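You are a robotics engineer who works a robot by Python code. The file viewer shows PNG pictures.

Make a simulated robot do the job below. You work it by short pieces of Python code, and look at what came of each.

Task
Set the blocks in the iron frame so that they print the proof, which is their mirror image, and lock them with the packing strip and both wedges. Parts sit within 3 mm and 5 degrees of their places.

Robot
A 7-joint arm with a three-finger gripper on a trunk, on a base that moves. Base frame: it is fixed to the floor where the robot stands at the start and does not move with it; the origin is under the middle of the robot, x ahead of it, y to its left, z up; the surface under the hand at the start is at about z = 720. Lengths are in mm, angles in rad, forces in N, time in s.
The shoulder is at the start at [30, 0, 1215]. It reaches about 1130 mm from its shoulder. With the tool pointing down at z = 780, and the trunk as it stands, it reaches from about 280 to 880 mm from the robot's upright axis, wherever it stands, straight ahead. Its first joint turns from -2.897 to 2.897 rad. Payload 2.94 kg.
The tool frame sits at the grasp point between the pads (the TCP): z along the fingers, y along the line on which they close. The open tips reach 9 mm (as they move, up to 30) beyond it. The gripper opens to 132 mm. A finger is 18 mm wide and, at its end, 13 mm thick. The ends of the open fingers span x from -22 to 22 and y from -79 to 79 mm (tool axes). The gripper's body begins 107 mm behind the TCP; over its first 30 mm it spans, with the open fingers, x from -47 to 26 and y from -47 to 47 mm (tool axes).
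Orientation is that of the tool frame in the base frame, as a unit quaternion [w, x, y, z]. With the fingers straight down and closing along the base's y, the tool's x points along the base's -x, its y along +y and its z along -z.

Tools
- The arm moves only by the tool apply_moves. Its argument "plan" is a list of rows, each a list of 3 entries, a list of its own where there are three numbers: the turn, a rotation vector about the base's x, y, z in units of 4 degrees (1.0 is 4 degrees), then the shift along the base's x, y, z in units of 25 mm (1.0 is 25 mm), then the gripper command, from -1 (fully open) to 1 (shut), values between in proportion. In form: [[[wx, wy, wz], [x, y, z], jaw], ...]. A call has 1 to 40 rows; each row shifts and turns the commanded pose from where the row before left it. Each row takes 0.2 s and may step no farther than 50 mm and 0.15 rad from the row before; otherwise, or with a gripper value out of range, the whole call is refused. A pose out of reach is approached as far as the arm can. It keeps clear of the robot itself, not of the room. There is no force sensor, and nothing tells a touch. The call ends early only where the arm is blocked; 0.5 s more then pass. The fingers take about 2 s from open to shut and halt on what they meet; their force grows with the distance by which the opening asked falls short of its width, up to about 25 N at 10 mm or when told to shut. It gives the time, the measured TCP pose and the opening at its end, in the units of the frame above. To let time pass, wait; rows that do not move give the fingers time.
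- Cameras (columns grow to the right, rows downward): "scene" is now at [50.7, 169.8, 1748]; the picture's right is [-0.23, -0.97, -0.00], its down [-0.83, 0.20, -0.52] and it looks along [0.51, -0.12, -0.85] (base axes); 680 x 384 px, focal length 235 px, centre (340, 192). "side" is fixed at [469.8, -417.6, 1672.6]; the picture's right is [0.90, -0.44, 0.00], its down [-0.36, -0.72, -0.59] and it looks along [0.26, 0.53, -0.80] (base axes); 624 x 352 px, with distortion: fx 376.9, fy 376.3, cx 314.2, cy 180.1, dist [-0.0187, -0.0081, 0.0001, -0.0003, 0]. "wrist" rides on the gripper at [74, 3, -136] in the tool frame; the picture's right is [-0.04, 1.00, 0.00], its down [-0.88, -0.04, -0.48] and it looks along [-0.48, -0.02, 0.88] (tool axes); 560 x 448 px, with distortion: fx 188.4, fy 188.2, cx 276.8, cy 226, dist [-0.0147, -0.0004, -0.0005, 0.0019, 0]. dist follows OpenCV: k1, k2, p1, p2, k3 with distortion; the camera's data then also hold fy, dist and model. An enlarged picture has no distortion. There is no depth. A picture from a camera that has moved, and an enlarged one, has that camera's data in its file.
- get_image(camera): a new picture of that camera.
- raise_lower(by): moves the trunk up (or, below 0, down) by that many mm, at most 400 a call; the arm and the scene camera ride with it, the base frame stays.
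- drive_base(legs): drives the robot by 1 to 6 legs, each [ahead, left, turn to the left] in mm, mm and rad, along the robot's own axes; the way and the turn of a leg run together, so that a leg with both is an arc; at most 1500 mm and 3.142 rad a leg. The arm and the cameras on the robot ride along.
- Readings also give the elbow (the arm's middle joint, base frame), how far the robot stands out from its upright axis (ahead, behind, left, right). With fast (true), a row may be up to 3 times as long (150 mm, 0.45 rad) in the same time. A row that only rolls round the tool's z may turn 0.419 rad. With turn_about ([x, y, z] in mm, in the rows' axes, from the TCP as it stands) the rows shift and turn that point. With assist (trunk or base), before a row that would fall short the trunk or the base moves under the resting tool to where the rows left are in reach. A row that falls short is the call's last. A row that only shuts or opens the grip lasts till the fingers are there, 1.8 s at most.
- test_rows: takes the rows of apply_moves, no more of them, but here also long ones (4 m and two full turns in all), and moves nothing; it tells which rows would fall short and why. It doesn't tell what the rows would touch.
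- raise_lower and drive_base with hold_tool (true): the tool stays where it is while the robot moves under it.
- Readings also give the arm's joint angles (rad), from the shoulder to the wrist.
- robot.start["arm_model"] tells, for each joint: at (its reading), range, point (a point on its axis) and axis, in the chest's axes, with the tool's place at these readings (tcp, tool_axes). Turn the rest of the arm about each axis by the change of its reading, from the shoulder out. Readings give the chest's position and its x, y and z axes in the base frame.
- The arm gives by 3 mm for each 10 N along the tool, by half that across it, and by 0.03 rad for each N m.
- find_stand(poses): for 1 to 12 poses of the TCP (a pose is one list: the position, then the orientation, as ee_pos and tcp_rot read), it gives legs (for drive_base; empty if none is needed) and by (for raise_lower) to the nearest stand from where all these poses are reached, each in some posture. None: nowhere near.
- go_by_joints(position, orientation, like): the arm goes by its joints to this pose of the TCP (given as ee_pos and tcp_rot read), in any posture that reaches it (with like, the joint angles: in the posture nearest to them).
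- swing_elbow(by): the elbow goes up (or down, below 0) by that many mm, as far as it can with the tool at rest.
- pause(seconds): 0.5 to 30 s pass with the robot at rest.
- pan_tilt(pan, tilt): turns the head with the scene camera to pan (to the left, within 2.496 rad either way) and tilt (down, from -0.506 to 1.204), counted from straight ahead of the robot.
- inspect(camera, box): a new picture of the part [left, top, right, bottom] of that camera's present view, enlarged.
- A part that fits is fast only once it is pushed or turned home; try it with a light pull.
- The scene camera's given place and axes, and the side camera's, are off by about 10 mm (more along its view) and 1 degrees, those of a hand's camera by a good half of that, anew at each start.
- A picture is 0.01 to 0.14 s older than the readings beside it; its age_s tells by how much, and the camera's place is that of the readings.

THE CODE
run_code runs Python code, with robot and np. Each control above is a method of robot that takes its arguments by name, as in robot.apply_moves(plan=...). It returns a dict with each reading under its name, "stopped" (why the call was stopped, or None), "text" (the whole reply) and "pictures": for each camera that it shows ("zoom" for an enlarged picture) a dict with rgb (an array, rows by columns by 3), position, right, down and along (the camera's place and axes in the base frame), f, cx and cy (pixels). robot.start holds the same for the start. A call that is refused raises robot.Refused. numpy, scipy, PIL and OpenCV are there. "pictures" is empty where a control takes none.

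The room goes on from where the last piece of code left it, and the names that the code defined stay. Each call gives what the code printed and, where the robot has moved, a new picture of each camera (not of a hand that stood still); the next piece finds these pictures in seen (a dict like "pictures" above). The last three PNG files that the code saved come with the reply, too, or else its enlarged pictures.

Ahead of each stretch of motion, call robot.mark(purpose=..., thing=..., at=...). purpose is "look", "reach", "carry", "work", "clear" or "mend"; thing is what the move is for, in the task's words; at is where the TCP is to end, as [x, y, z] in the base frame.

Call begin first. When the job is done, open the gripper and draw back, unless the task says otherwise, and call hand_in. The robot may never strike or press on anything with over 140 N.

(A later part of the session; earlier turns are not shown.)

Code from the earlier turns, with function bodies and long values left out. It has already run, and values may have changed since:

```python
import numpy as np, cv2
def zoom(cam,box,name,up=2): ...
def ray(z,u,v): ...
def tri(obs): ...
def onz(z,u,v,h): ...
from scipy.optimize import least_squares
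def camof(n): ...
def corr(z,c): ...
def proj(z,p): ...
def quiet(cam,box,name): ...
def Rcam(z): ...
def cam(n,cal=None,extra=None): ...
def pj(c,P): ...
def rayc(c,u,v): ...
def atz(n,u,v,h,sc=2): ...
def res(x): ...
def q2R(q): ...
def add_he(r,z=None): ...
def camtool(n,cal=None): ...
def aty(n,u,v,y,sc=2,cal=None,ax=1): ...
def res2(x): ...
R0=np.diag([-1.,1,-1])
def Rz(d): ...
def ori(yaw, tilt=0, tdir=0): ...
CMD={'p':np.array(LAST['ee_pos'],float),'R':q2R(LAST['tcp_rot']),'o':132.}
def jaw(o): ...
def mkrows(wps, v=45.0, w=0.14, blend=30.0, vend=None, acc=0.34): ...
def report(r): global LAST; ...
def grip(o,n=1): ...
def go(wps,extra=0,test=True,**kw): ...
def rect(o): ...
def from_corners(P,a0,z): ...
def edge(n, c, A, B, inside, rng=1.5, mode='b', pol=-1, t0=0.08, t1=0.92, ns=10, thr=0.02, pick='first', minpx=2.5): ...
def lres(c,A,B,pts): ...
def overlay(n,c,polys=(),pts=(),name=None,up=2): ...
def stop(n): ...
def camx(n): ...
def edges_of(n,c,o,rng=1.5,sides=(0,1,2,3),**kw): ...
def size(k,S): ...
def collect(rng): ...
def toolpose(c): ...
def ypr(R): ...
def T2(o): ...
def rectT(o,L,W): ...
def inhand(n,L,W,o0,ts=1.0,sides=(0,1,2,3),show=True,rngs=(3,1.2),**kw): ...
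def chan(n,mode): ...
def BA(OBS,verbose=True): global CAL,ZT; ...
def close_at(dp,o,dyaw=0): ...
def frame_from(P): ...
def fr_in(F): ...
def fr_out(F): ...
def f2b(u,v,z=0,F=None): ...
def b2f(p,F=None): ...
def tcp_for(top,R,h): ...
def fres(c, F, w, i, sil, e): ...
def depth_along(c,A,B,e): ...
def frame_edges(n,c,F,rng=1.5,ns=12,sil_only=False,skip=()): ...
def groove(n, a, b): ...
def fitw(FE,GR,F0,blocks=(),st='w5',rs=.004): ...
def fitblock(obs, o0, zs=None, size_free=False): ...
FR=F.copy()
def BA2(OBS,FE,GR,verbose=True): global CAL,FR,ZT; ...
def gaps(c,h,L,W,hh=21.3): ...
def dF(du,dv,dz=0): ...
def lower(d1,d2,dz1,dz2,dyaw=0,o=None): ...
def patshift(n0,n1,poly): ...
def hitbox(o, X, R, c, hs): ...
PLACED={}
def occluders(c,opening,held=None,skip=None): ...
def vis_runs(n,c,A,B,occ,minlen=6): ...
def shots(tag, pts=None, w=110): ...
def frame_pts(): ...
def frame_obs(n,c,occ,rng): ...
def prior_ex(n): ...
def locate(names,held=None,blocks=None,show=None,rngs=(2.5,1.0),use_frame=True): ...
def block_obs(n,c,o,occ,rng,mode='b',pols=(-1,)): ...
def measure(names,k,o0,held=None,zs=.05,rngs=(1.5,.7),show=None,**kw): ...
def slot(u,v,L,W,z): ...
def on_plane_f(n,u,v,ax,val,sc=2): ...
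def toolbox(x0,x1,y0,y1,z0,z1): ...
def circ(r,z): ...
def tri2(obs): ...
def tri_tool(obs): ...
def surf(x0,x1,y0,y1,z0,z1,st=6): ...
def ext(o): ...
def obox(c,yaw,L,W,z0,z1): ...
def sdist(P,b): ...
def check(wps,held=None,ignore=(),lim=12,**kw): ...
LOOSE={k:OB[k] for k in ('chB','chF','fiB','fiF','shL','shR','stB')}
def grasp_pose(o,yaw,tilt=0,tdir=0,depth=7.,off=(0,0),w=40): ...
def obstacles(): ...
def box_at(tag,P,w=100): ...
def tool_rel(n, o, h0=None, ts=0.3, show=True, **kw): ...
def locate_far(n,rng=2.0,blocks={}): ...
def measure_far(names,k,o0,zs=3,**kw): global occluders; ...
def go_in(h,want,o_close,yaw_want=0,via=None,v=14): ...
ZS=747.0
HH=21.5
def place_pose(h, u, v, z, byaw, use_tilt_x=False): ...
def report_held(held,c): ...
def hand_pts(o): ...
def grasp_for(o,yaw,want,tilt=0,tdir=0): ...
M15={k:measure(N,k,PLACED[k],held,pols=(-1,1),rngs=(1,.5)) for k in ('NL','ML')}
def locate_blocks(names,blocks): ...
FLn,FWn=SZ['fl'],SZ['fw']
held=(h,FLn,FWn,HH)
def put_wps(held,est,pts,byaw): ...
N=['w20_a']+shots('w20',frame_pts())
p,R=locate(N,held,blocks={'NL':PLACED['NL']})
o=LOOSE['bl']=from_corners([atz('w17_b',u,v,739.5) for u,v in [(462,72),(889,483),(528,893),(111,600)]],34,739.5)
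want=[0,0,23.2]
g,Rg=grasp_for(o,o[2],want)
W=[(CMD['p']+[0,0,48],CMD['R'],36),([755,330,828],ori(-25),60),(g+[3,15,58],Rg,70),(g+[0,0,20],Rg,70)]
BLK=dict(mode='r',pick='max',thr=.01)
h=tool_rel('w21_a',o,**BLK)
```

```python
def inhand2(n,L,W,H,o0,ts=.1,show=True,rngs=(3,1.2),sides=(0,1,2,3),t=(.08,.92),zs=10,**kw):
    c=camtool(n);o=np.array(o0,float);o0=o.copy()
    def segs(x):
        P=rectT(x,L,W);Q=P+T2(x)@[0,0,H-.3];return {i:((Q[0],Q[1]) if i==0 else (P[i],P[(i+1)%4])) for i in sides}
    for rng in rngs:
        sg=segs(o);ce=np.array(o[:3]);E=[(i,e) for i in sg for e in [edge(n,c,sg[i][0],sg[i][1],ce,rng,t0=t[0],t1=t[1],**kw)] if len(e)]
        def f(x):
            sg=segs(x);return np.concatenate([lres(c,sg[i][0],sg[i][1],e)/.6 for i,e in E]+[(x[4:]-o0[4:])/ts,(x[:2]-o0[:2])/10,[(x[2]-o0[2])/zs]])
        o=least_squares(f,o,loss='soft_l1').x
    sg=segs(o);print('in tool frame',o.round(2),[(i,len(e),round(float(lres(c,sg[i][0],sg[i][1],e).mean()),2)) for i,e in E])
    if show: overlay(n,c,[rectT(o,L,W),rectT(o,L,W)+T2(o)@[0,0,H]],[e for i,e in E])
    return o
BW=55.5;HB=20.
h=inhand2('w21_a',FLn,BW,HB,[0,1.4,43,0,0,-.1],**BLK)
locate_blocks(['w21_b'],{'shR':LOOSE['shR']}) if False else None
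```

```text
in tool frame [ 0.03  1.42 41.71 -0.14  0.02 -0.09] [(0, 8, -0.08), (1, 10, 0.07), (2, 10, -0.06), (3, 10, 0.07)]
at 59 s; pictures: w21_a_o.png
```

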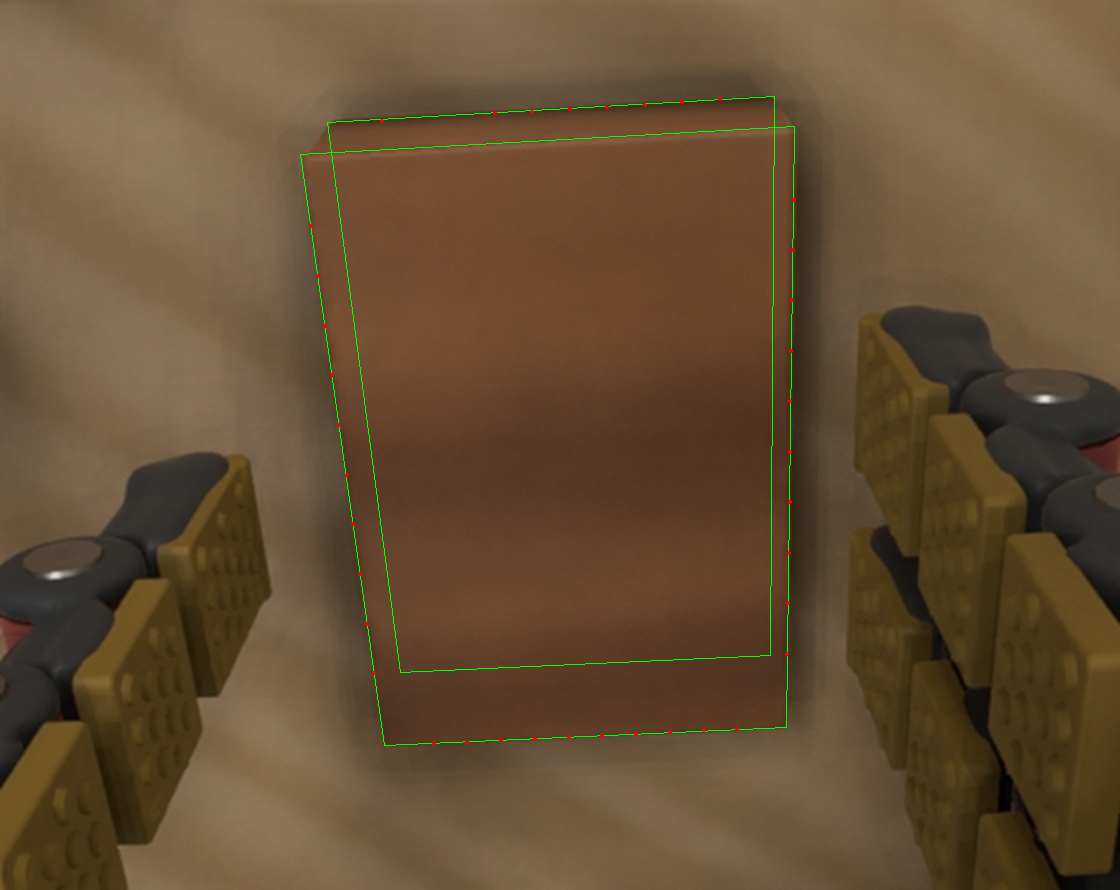

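```python
r=go_in(h,[0,0,22.5],48.5)
quiet('wrist',[200,145,345,261],'w22_a')
h=inhand2('w22_a',FLn,BW,HB,[0,0,22.8,0,0,-.1],rngs=(2,1),**BLK)
bl=LOOSE.pop('bl');held=(h,FLn,BW,HB)
hov,Rt=place_pose(h,-16.5,9.5,747+5+HB,90)
W=[(CMD['p']+[0,0,55],CMD['R'],48.5),([752,345,832],ori(45),48.5),(hov+[15,-10,35],Rt,48.5),(hov,Rt,48.5)]
check(W,held,lim=20,acc=.25,blend=30)
```

```text
t 61.5 pos [748.9, 96.1, 760.8] err [ 0.1  0.5 -0.9] rot err deg [ 0.08  0.14 -0.15] open 55.5 stopped None q [0.382, 0.843, 0.487, 1.344, 0.002, 0.466, -0.977]
in tool frame [ 0.8  -0.04 22.18  0.05  0.01 -0.11] [(0, 10, 0.06), (1, 8, -0.16), (2, 10, 0.09), (3, 5, -0.29)]
16 rows; every row is in reach {('held', 'table'): (7.3, 0.0), ('held', 'roller'): (19.5, 0.17), ('held', 'NL'): (5.9, 1.0), ('held', 'ML'): (6.1, 1.0), ('held', 'FL'): (7.7, 1.0), ('held', 'FM'): (18.0, 1.0), ('fing', 'FM'): (18.4, 1.0), ('held', 'fN'): (18.3, 1.0)}
at 62 s; pictures: scene, wrist, side, w22_a_o.png
```

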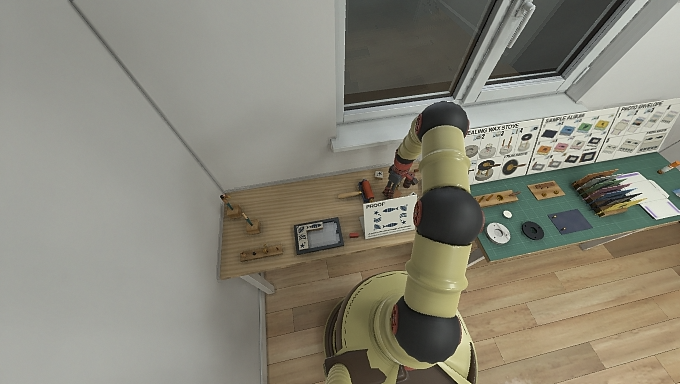

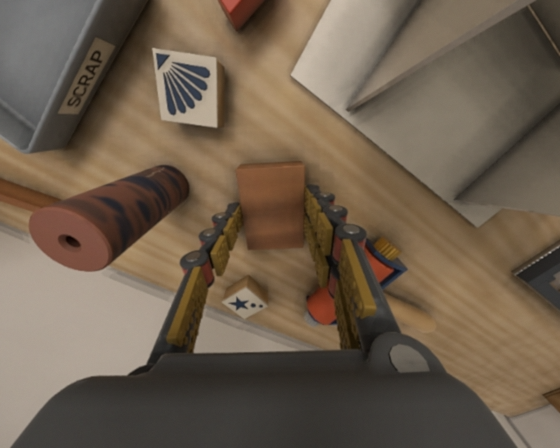

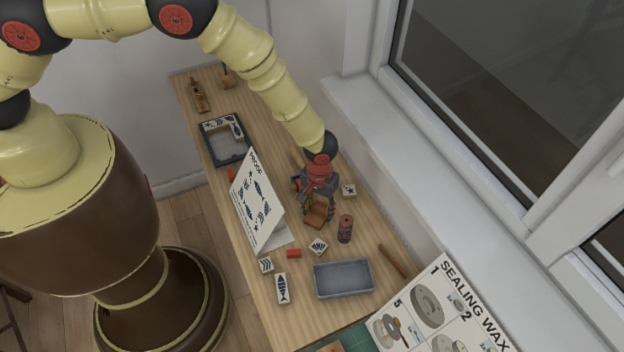

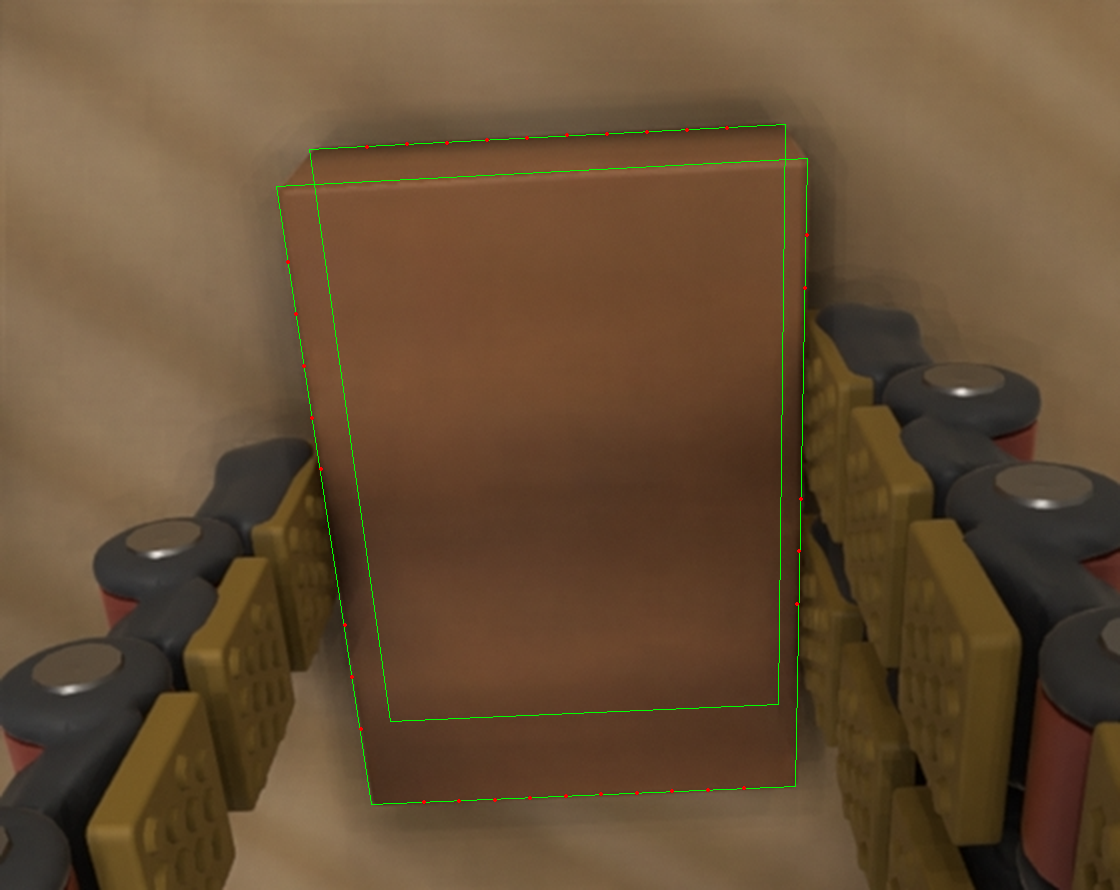

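```python
robot.mark(purpose='carry',thing='blank block',at=list(hov-[0,0,25]))
W=[(CMD['p']+[0,0,62],CMD['R'],48.5),([752,345,834],ori(45),48.5),(hov+[15,-10,35],Rt,48.5),(hov,Rt,48.5)]
r=go(W,acc=.25,blend=30)
quiet('wrist',[200,145,345,261],'w23_a')
h2=inhand2('w23_a',FLn,BW,HB,h,rngs=(1.,.6),show=False,**BLK)
N=['w23_a']+shots('w23',frame_pts())
p,R=locate(N,held,blocks={k:PLACED[k] for k in('NL','ML','FL')})
T,B,yw=report_held(held,camx('w23_a'))
PLACED['FM']=measure(N,'FM',PLACED['FM'],held,zs=.02,pols=(-1,1),rngs=(1,.5))
overlay('w23_a',camx('w23_a'),[rect(PLACED['FM']),fr_in(FR),fr_out(FR),np.array([f2b(*q) for q in T])])
```

```text
t 65.7 pos [588.5, 513.2, 792.1] err [-0.6  0.  -0.3] rot err deg [-0.38 -0.16  0.15] open 55.5 stopped None q [-0.422, 0.504, 0.691, 1.751, -0.031, 0.192, -1.098]
in tool frame [ 1.1  -0.01 21.71  0.03  0.01 -0.18] [(0, 10, 0.17), (1, 7, -0.47), (2, 10, 0.3), (3, 5, -1.49)]
tool-cmd [-1.17  0.6   0.53] rot deg [-0.33  0.05  0.25] sd [0.18 0.12 0.06]
   [('a', 'o2', 9, 0.1), ('1', 'o3', 14, 0.3), ('2', 'o0', 13, -0.1), ('2', 'o1', 5, -0.1), ('3', 'o1', 4, 0.3), ('3', 'o2', 14, 0.0), ('4', 'o0', 8, 0.2), ('4', 'o3', 7, 0.2), ('5', 'o0', 14, 0.1), ('6', 'o2', 7, 0.1)] [('2', 'g1', 1.0), ('3', 'g1', 0.2)] [('a', 'b0', 0.5), ('a', 'b0', -0.1), ('a', 'b2', 0.9), ('a', 'b2', -0.2), ('1', 'b0', 0.3), ('1', 'b3', -0.1), ('1', 'b0', -0.2), ('1', 'b2', 0.9), ('1', 'b3', 0.3), ('1', 'b2', -0.2), ('1', 'b3', -0.0), ('4', 'b0', -0.2), ('4', 'b3', 0.3), ('4', 'b2', -0.2), ('4', 'b3', -0.0)]
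held bottom u -45.12..10.73 v -30.62..49.09 z 750.49..750.99 | top u -45.11..10.74 v -30.50..49.21 z 770.74 | yaw 0.25 centre [-17.2    9.24 750.74]
  tips [[-44.9, -12.1, 763.8], [-45.1, 31.9, 763.5], [10.6, 1.2, 763.7], [10.5, 19.2, 763.6]]
FM [647.   514.44  -1.66  27.55  79.47 747.  ] u 27.84..55.86 v -27.47..52.16 yaw -0.33 [('a', 0, 4, -0.1), ('a', 1, 5, -0.4), ('a', 2, 9, -0.1), ('4', 0, 6, -0.2), ('5', 0, 12, -0.1), ('5', 1, 7, -0.1), ('5', 2, 9, -0.0)]
at 66 s; pictures: scene, wrist, side, w23_a_o.png
```

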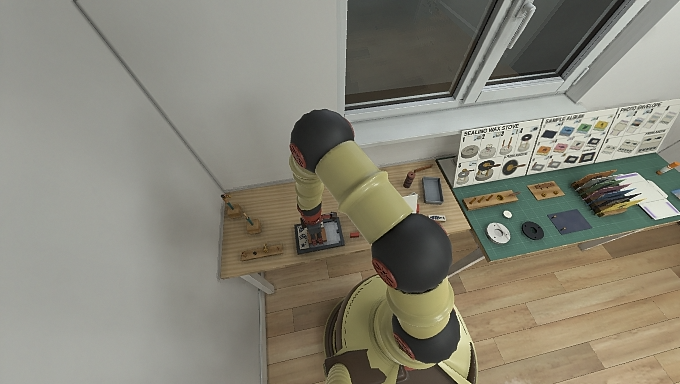

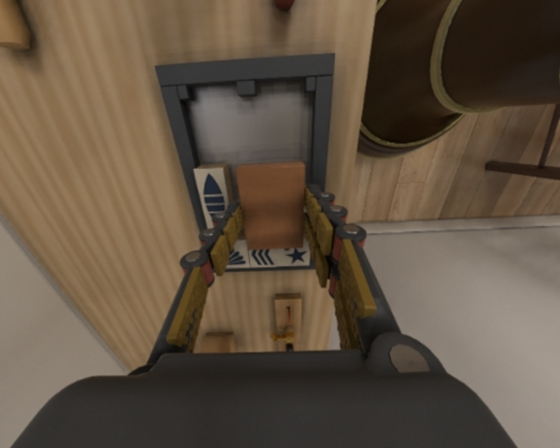

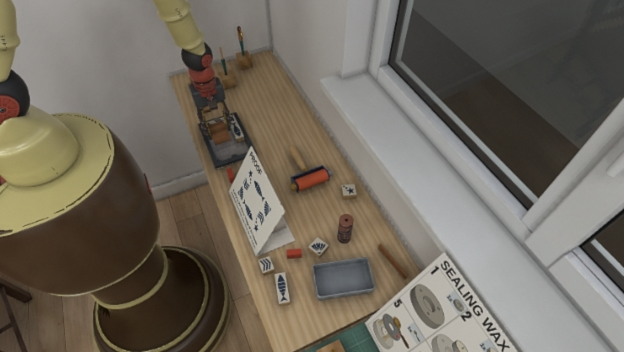

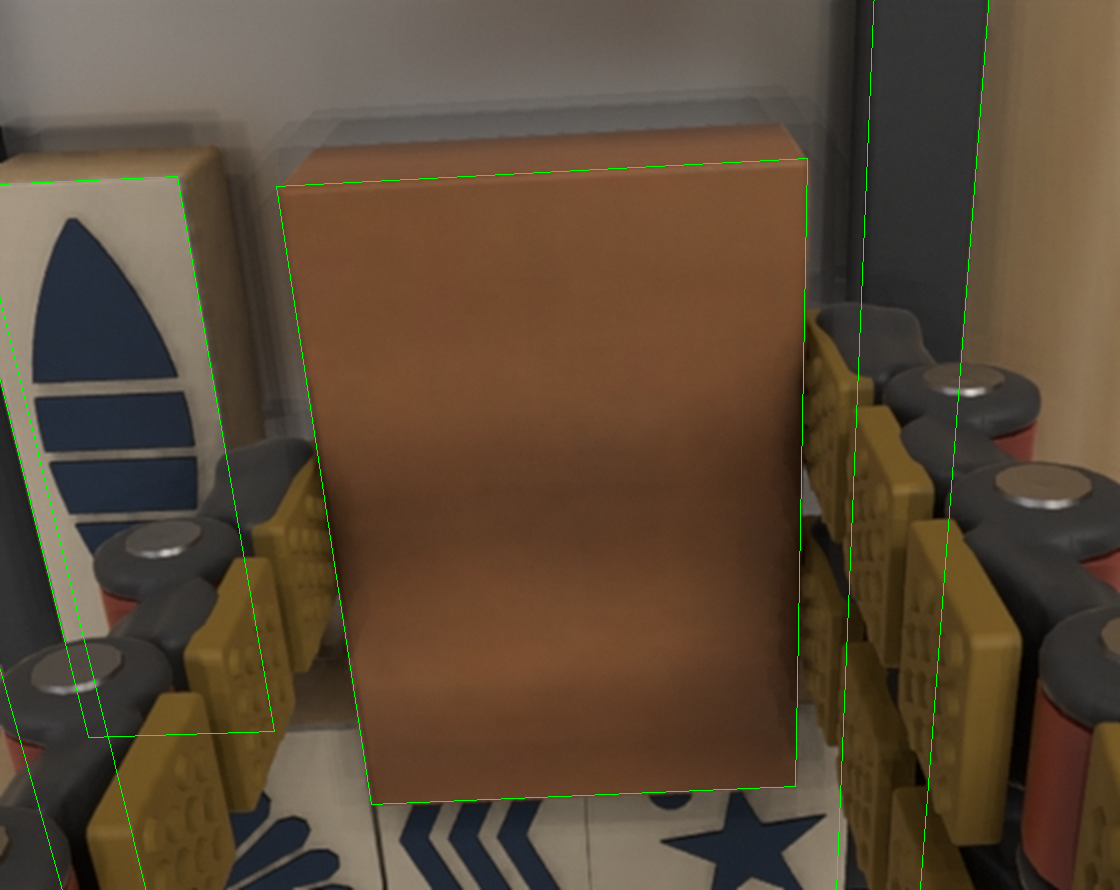

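```python
W=put_wps(held,(p,R),[(-17.3,10.0,744),(-17.3,11.6,726.5)],90)
r=go(W,v=6,w=.02,blend=3,acc=.5)
robot.mark(purpose='clear',thing='blank block',at=list(CMD['p']))
r=grip(61)
PLACED['MM']=slot(-17.3,11.6,BW,FLn,745.5)
quiet('wrist',[200,145,345,261],'w24_a');N=['w24_a']+shots('w24',frame_pts())
p,R=locate(N,None,blocks={k:PLACED[k] for k in('NL','ML','FL','FM')})
h2=inhand2('w24_a',FLn,BW,HB,h+[0,0,1,0,0,0],rngs=(2,1),**BLK)
T,B,yw=report_held((h2,FLn,BW,HB),camx('w24_a'))
o=LOOSE['fiF']
for yaw in (o[2]+90,o[2]-90):
    g,Rg=grasp_for(o,yaw,[0,0,23.5]);print(g)
    W=[(CMD['p']+[0,0,50],CMD['R'],61),([515,330,822],CMD['R'] if yaw>0 else ori(20),55),([512,40,822],Rg,42),(g+[-8,10,55],Rg,42),(g+[0,0,20],Rg,42)]
    check(W+[(g,Rg,42)],lim=25,acc=.25,blend=40)
```

```text
t 67.2 pos [588.1, 515.4, 767.9] err [-0.9  0.1 -0.2] rot err deg [-0.07 -0.13 -0.09] open 55.5 stopped None q [-0.421, 0.555, 0.709, 1.717, 0.024, 0.152, -1.145]
t 68.2 pos [589.2, 514.5, 769.0] err [ 0.2 -0.8  0.9] rot err deg [-0.15 -0.05 -0.09] open 60.6 stopped None q [-0.419, 0.555, 0.705, 1.716, 0.019, 0.157, -1.141]
tool-cmd [-0.43 -0.17  1.12] rot deg [-0.08  0.02 -0.04] sd [0.11 0.1  0.04]
   [('a', 'o2', 8, 0.1), ('1', 'o0', 6, 0.2), ('1', 'o3', 11, 0.4), ('2', 'o3', 9, 0.5), ('3', 'o0', 6, -0.4), ('3', 'o1', 14, -0.0), ('4', 'o1', 14, 0.0), ('4', 'o2', 5, 0.2), ('5', 'o0', 14, 0.1), ('6', 'o2', 14, 0.2)] [('3', 'g1', 1.5), ('4', 'g1', 1.5)] [('a', 'b0', 0.4), ('a', 'b1', -0.6), ('a', 'b0', -0.2), ('a', 'b1', -0.9), ('a', 'b2', 0.9), ('a', 'b2', -0.5), ('a', 'b1', -0.0), ('a', 'b2', 0.3), ('1', 'b0', 0.2), ('1', 'b0', -0.2), ('1', 'b1', -0.8), ('1', 'b2', 0.9), ('1', 'b3', 0.1), ('1', 'b2', -0.3), ('1', 'b0', -0.7), ('2', 'b0', 0.2), ('2', 'b1', -0.3), ('2', 'b3', -0.2), ('2', 'b1', -0.8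), ('2', 'b2', 0.9), ('2', 'b3', 0.1), ('5', 'b0', -0.5), ('5', 'b1', -0.0), ('5', 'b2', 0.4)]
in tool frame [ 1.11  0.16 23.48 -0.06 -0.01 -0.11] [(0, 10, 0.09), (1, 10, -0.19), (2, 10, 0.13), (3, 10, -0.19)]
held bottom u -44.62..11.14 v -29.09..50.56 z 725.60..725.97 | top u -44.62..11.14 v -29.18..50.46 z 745.78 | yaw -0.19 centre [-16.74  10.73 725.78]
  tips [[-47.0, -10.1, 740.4], [-46.8, 33.9, 740.5], [13.7, 2.6, 740.4], [13.8, 20.6, 740.5]]
[563.83195557 -63.04023821 762.60210558]
19 rows; every row is in reach {('fing', 'NL'): (17.8, 0.0), ('fing', 'FM'): (1.2, 0.0), ('fing', 'MM'): (2.3, 0.0), ('fing', 'fN'): (7.9, 0.0), ('fing', 'card'): (21.2, 0.37), ('fing', 'fiF'): (7.2, 0.99), ('fing', 'table'): (15.0, 1.0)}
[563.83195557 -63.04023821 762.60210558]
32 rows; every row is in reach {('fing', 'NL'): (17.8, 0.0), ('fing', 'FM'): (1.2, 0.0), ('fing', 'MM'): (2.4, 0.0), ('fing', 'fN'): (8.1, 0.0), ('fing', 'card'): (17.7, 0.77), ('fing', 'fiF'): (7.2, 0.99), ('fing', 'table'): (15.0, 1.0)}
at 68 s; pictures: scene, wrist, side, w24_a_o.png
```

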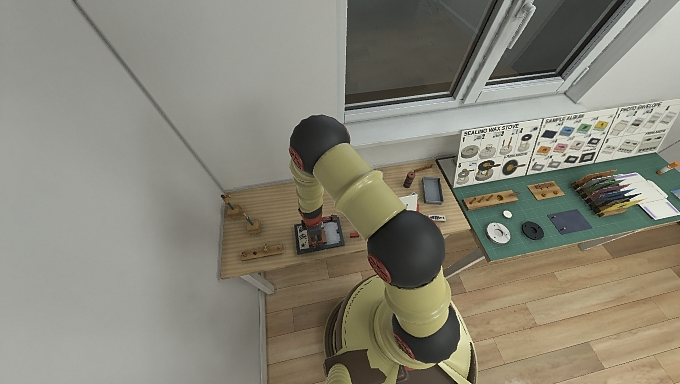

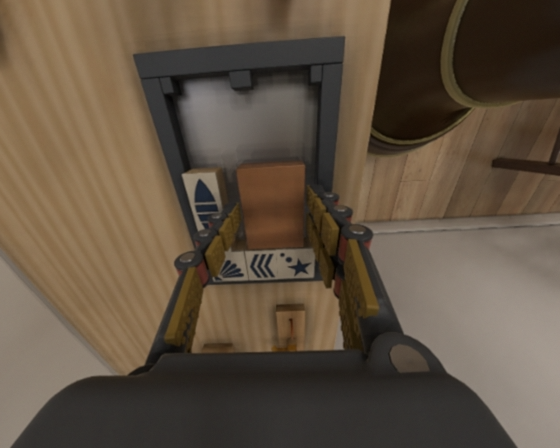

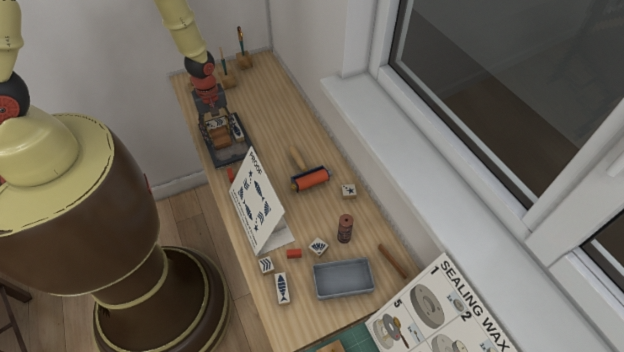

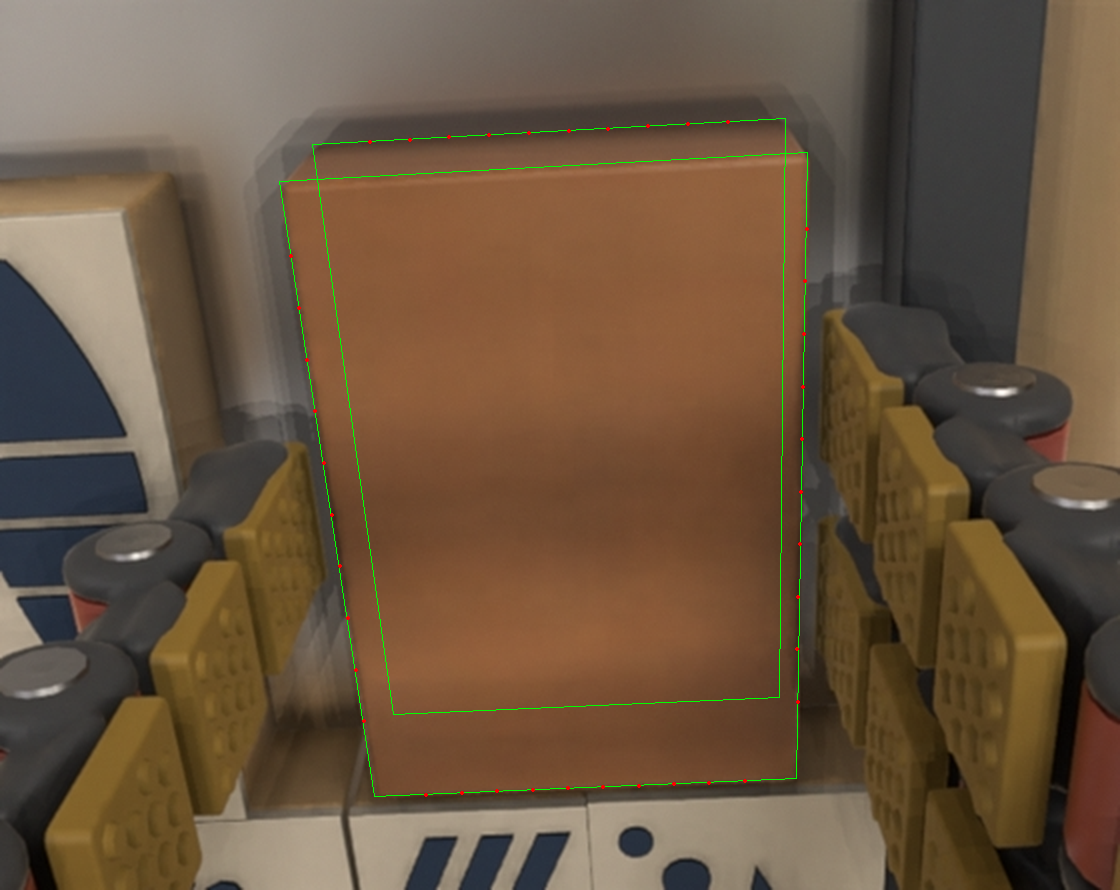

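```python
PLACED['MM']=slot(-16.74,10.73,BW,FLn,745.7)
g,Rg=grasp_for(o,o[2]+90,[0,0,23.5])
W=[(CMD['p']+[0,0,52],CMD['R'],61),([510,340,824],CMD['R'],55),([510,50,824],Rg,42),(g+[-8,10,55],Rg,42),(g+[0,0,20],Rg,42)]
robot.mark(purpose='reach',thing='fish block',at=list(g))
r=go(W,acc=.22,blend=35)
quiet('wrist',box_at('w25',rect(o),130),'w25_a')
h=tool_rel('w25_a',o)
quiet('scene',[280,205,393,269],'s25_a');quiet('side',[175,100,279,159],'d25_b')
```

```text
t 73.4 pos [563.0, -62.8, 781.5] err [-0.8  0.2 -1.1] rot err deg [-0.18 -0.14  0.1 ] open 42.3 stopped None q [0.784, 0.616, 0.667, 1.477, 0.0, 0.375, -2.091]
expected      [-0.06 -0.06 43.5  89.85  0.08 -0.07]
in tool frame [-0.74 -0.35 42.69 90.33  0.08 -0.11] [(0, 10, -0.01), (1, 10, 0.0), (2, 10, -0.01), (3, 10, 0.01)]
at 73 s; pictures: scene, wrist, side, w25_a_o.png
```

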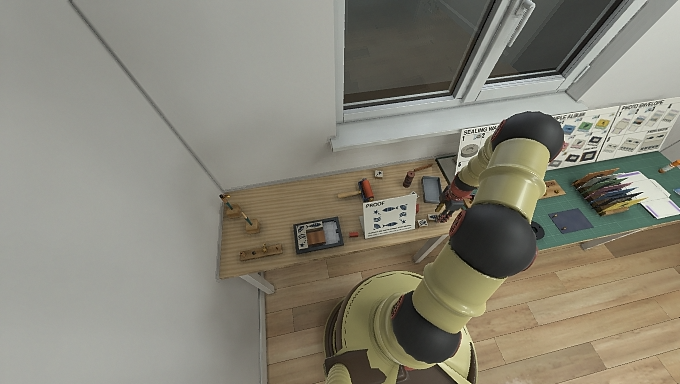

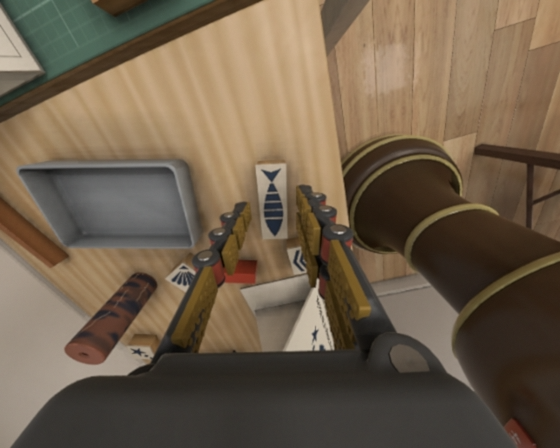

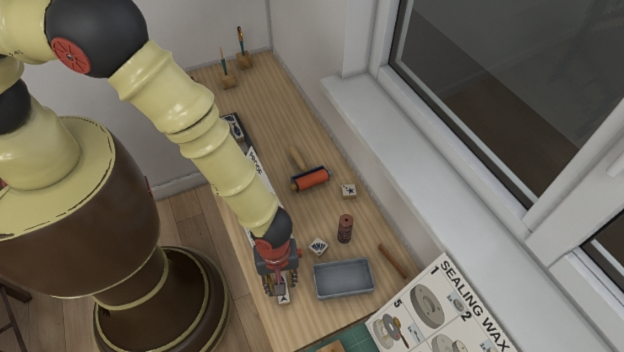

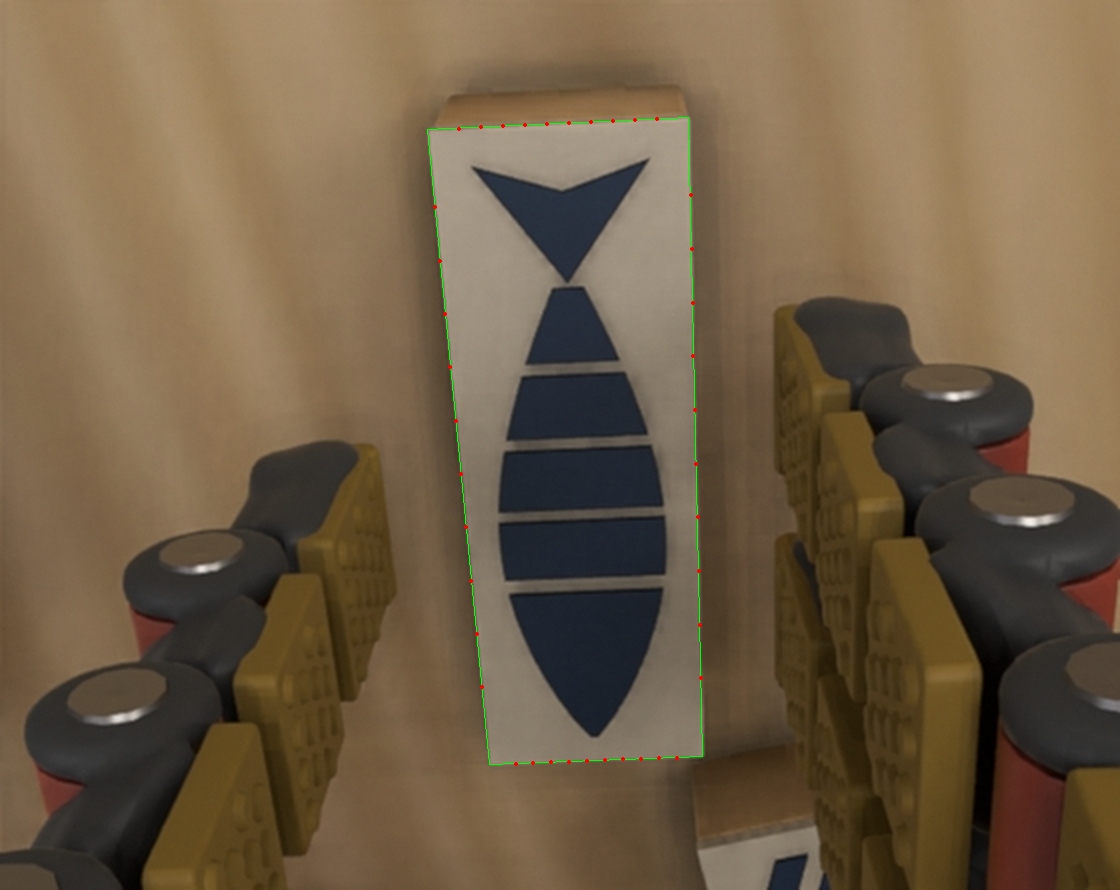

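```python
h[3]-=90
r=go_in(h,[0,0,23.6],21)
quiet('wrist',[210,150,340,254],'w26_a')
h=inhand('w26_a',FLn,FWn,[0,0,23.6,0,0,-.1],ts=.3,rngs=(2,.8))
fiF=LOOSE.pop('fiF');held=(h,FLn,FWn,HH)
hov,Rt=place_pose(h,-62.6,8.5,742.5+HH,90)
W=[(CMD['p']+[0,0,52],CMD['R'],21),([510,40,824],Rt,21),([510,400,824],Rt,21),(hov+[-3,-4,30],Rt,21),(hov,Rt,21)]
check(W,held,lim=25,acc=.25,blend=35)
```

```text
t 75.2 pos [563.4, -61.2, 764.4] err [-1.   1.2  0.9] rot err deg [-0.02 -0.16  0.11] open 27.4 stopped None q [0.784, 0.656, 0.674, 1.45, 0.005, 0.356, -2.087]
in tool frame [ 0.72  0.01 23.26 -0.01  0.02 -0.11] [(0, 10, 0.0), (1, 10, -0.01), (2, 10, 0.0), (3, 10, -0.0)]
18 rows; every row is in reach {('fing', 'table'): (21.4, 0.0), ('held', 'table'): (6.4, 0.0), ('held', 'chF'): (14.1, 0.02), ('held', 'card'): (20.8, 0.17), ('held', 'NL'): (4.3, 1.0), ('held', 'MM'): (4.3, 1.0), ('held', 'fN'): (4.0, 1.0), ('fing', 'MM'): (11.7, 1.0), ('fing', 'fN'): (19.8, 1.0)}
at 75 s; pictures: scene, wrist, side, w26_a_o.png
```

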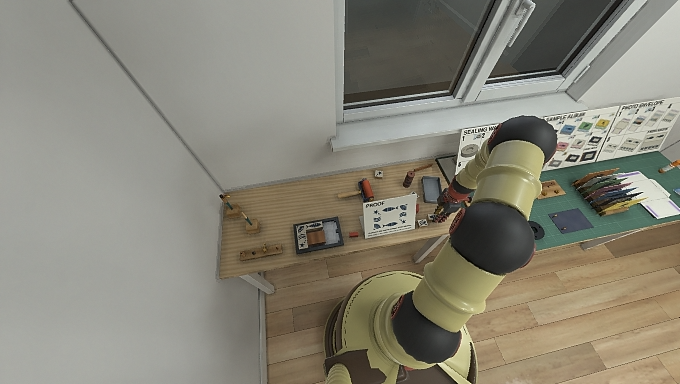

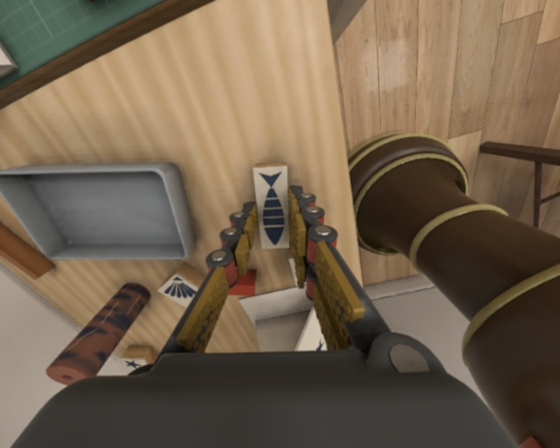

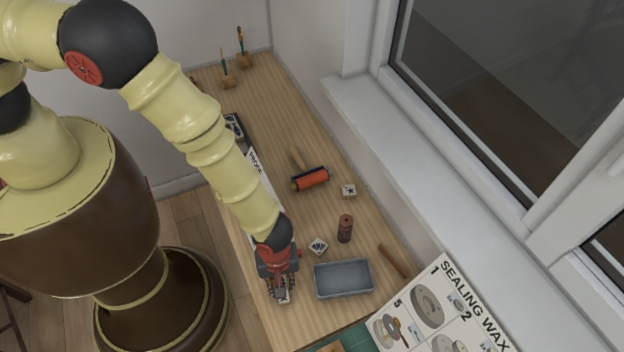

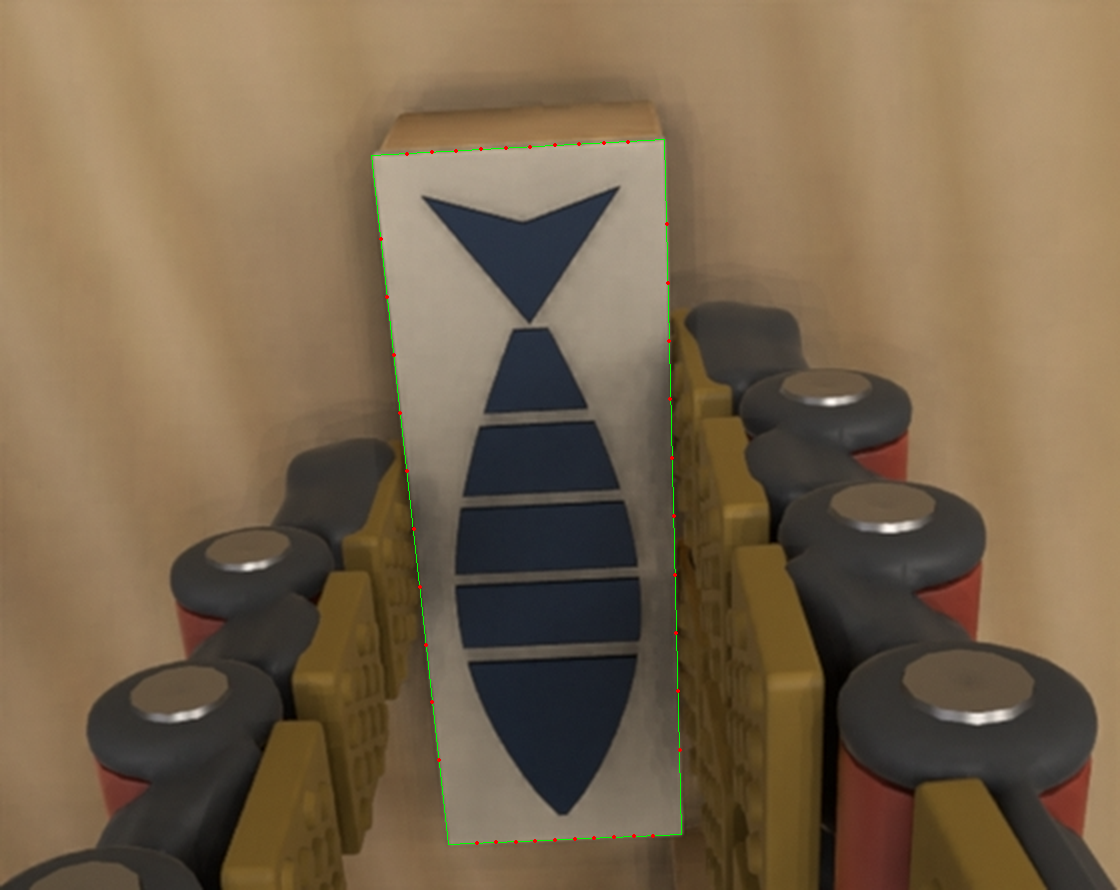

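```python
W=[(CMD['p']+[-4,0,54],CMD['R'],21),([506,20,826],Rt,21),([508,400,824],Rt,21),(hov+[-3,-4,30],Rt,21),(hov,Rt,21)]
robot.mark(purpose='carry',thing='fish block',at=list(place_pose(h,-42,11.5,753,90)[0]))
r=go(W,acc=.25,blend=35)
quiet('wrist',[210,150,340,254],'w27_a');d=patshift('w26_a','w27_a',rectT(h,FLn-3,FWn-2))
N=['w27_a']+shots('w27',frame_pts())
p,R=locate(N,held,blocks={k:PLACED[k] for k in('NL','ML','FL','FM')})
T,B,yw=report_held(held,camx('w27_a'))
overlay('w27_a',camx('w27_a'),[rect(PLACED['MM']),fr_in(FR),fr_out(FR),np.array([f2b(*q) for q in B])])
```

```text
t 80.0 pos [541.0, 512.9, 786.2] err [-2.  -0.3  0.7] rot err deg [-0.05 -0.    0.04] open 27.4 stopped None q [-0.464, 0.401, 0.817, 1.782, 0.0, 0.138, -1.086]
pattern shift px [[0.1, -0.1], [-0.0, -0.1], [-0.0, -0.1], [0.1, -0.1]] 0.992
tool-cmd [-1.09  0.28  1.56] rot deg [-0.03  0.09  0.16] sd [0.12 0.21 0.09]
   [('a', 'i2', 4, 0.0), ('1', 'o3', 9, 0.2), ('2', 'o0', 13, -0.2), ('2', 'o1', 14, 0.2), ('3', 'i2', 4, -0.3), ('4', 'o0', 14, 0.2), ('5', 'o0', 14, 0.2)] [('1', 'g3', -0.9), ('2', 'g1', 0.9), ('3', 'g1', 0.7), ('4', 'g3', -0.7)] [('1', 'b2', -0.4), ('1', 'b3', 0.0), ('1', 'b1', -0.2), ('1', 'b2', -0.1), ('1', 'b3', -0.0), ('4', 'b0', 0.3), ('4', 'b1', -0.3), ('4', 'b0', -0.3), ('4', 'b2', -0.1), ('4', 'b3', -0.1), ('5', 'b0', 0.6), ('5', 'b1', -0.4), ('5', 'b0', -0.2), ('5', 'b1', 0.3), ('5', 'b2', -0.1), ('5', 'b3', 0.1)]
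held bottom u -77.13..-49.35 v -31.64..47.91 z 742.22..742.30 | top u -77.10..-49.33 v -31.62..47.92 z 763.76 | yaw 0.16 centre [-63.24   8.13 742.26]
  tips [[-76.9, -13.2, 757.2], [-77.0, 30.8, 757.1], [-49.5, -0.1, 757.2], [-49.5, 17.9, 757.1]]
at 80 s; pictures: scene, wrist, side, w27_a_o.png
```

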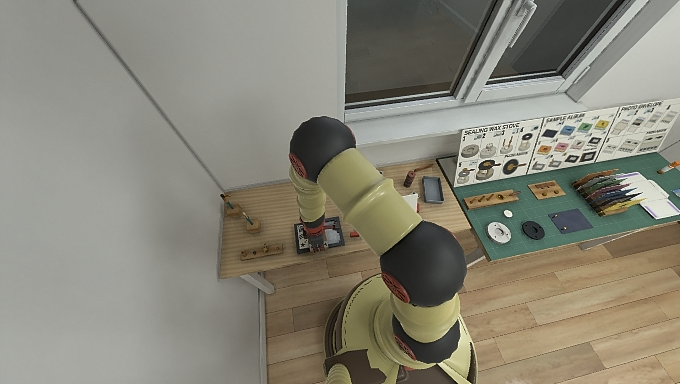

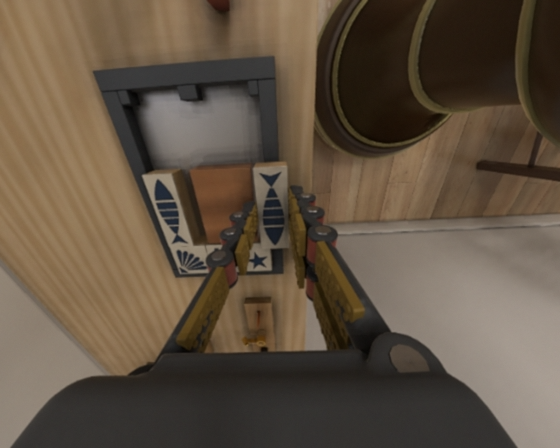

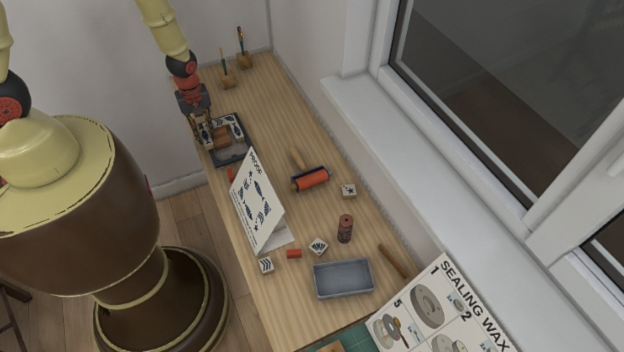

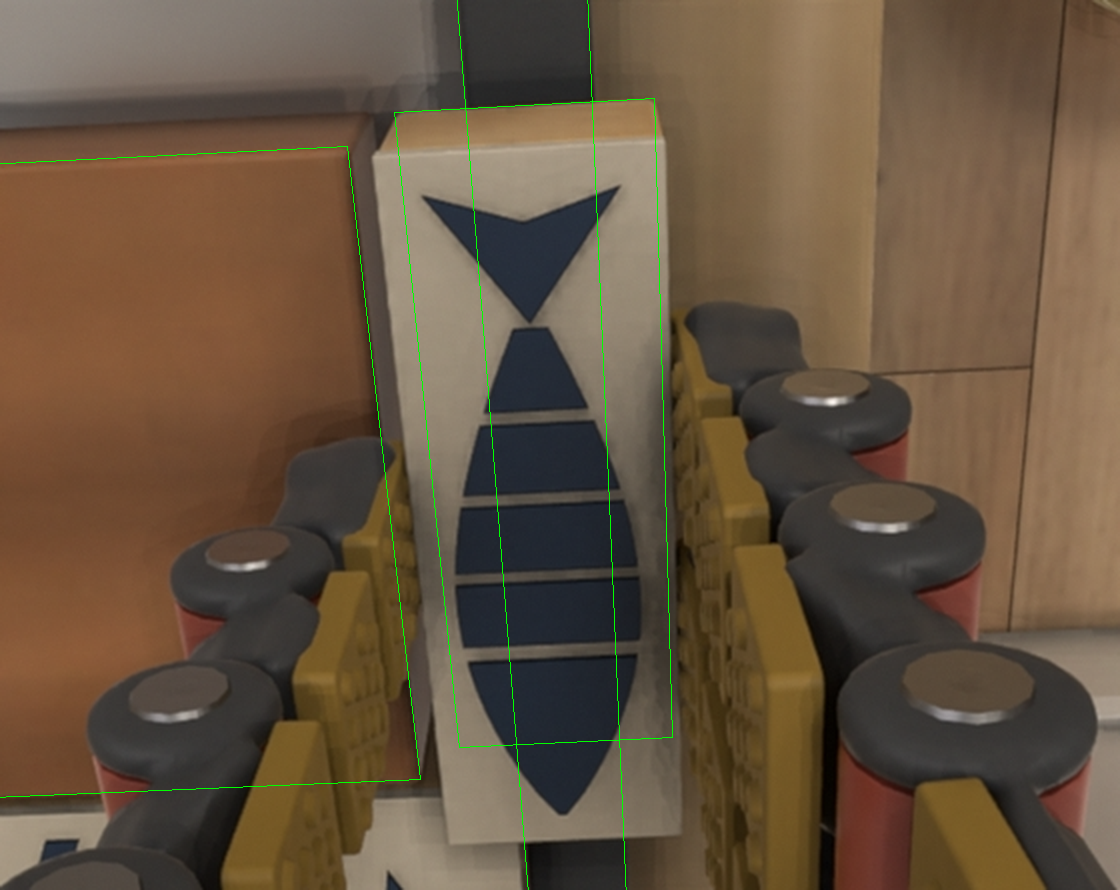

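```python
W=put_wps(held,(p,R),[(-59.5,10.0,740.8),(-41.7,10.4,740.6)],90)
r=go(W,v=4.5,w=.02,blend=2,acc=.5)
quiet('wrist',[210,150,340,254],'w28_a');d=patshift('w26_a','w28_a',rectT(h,FLn-3,FWn-2))
PLACED['MM']=slot(0,10.9,BW,FLn,745.7)
N=['w28_a']+shots('w28',frame_pts())
p,R=locate(N,held,blocks={k:PLACED[k] for k in('NL','ML','FL')})
T,B,yw=report_held(held,camx('w28_a'))
PLACED['FM']=measure(N,'FM',PLACED['FM'],held,zs=.02,pols=(-1,1),rngs=(1,.5))
overlay('w28_a',camx('w28_a'),[rect(PLACED['MM']),fr_in(FR),fr_out(FR),np.array([f2b(*q) for q in B])])
```

```text
t 82.1 pos [563.8, 514.2, 783.3] err [-0.7 -0.7 -0.5] rot err deg [-0.08  0.07  0.2 ] open 27.4 stopped None q [-0.445, 0.435, 0.798, 1.735, -0.002, 0.171, -1.101]
pattern shift px [[0.0, -0.1], [0.0, -0.1], [0.0, -0.1], [0.0, -0.1]] 0.991
tool-cmd [-0.41  0.33  0.91] rot deg [-0.04  0.23  0.34] sd [0.18 0.13 0.09]
   [('a', 'o2', 6, 0.2), ('1', 'o3', 12, 0.2), ('2', 'o0', 13, -0.1), ('2', 'o1', 4, -0.0), ('3', 'o2', 13, 0.0), ('4', 'o0', 14, 0.2), ('5', 'o0', 14, 0.2), ('6', 'o2', 4, 0.1)] [('2', 'g1', 1.1), ('3', 'g1', -0.0)] [('1', 'b0', 0.2), ('1', 'b2', -0.1), ('1', 'b3', 0.0), ('1', 'b2', 0.9), ('4', 'b0', 0.3), ('4', 'b1', -0.4), ('5', 'b0', 0.3), ('5', 'b1', -0.5)]
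held bottom u -55.04..-27.24 v -29.31..50.24 z 739.91..739.99 | top u -54.98..-27.18 v -29.31..50.25 z 761.45 | yaw 0.18 centre [-41.14  10.46 739.95]
  tips [[-54.7, -10.9, 754.9], [-54.9, 33.1, 754.8], [-27.4, 2.2, 754.8], [-27.4, 20.2, 754.8]]
FM [647.41 514.41  -1.29  27.55  79.47 746.98] u 28.46..56.07 v -27.42..52.07 yaw 0.04 [('1', 2, 10, -0.1), ('4', 0, 12, -0.1), ('4', 2, 12, -0.1), ('4', 3, 5, 0.0), ('5', 0, 12, -0.0), ('5', 1, 7, 0.1), ('5', 2, 12, -0.1), ('5', 3, 5, 0.2)]
at 82 s; pictures: scene, wrist, side, w28_a_o.png
```

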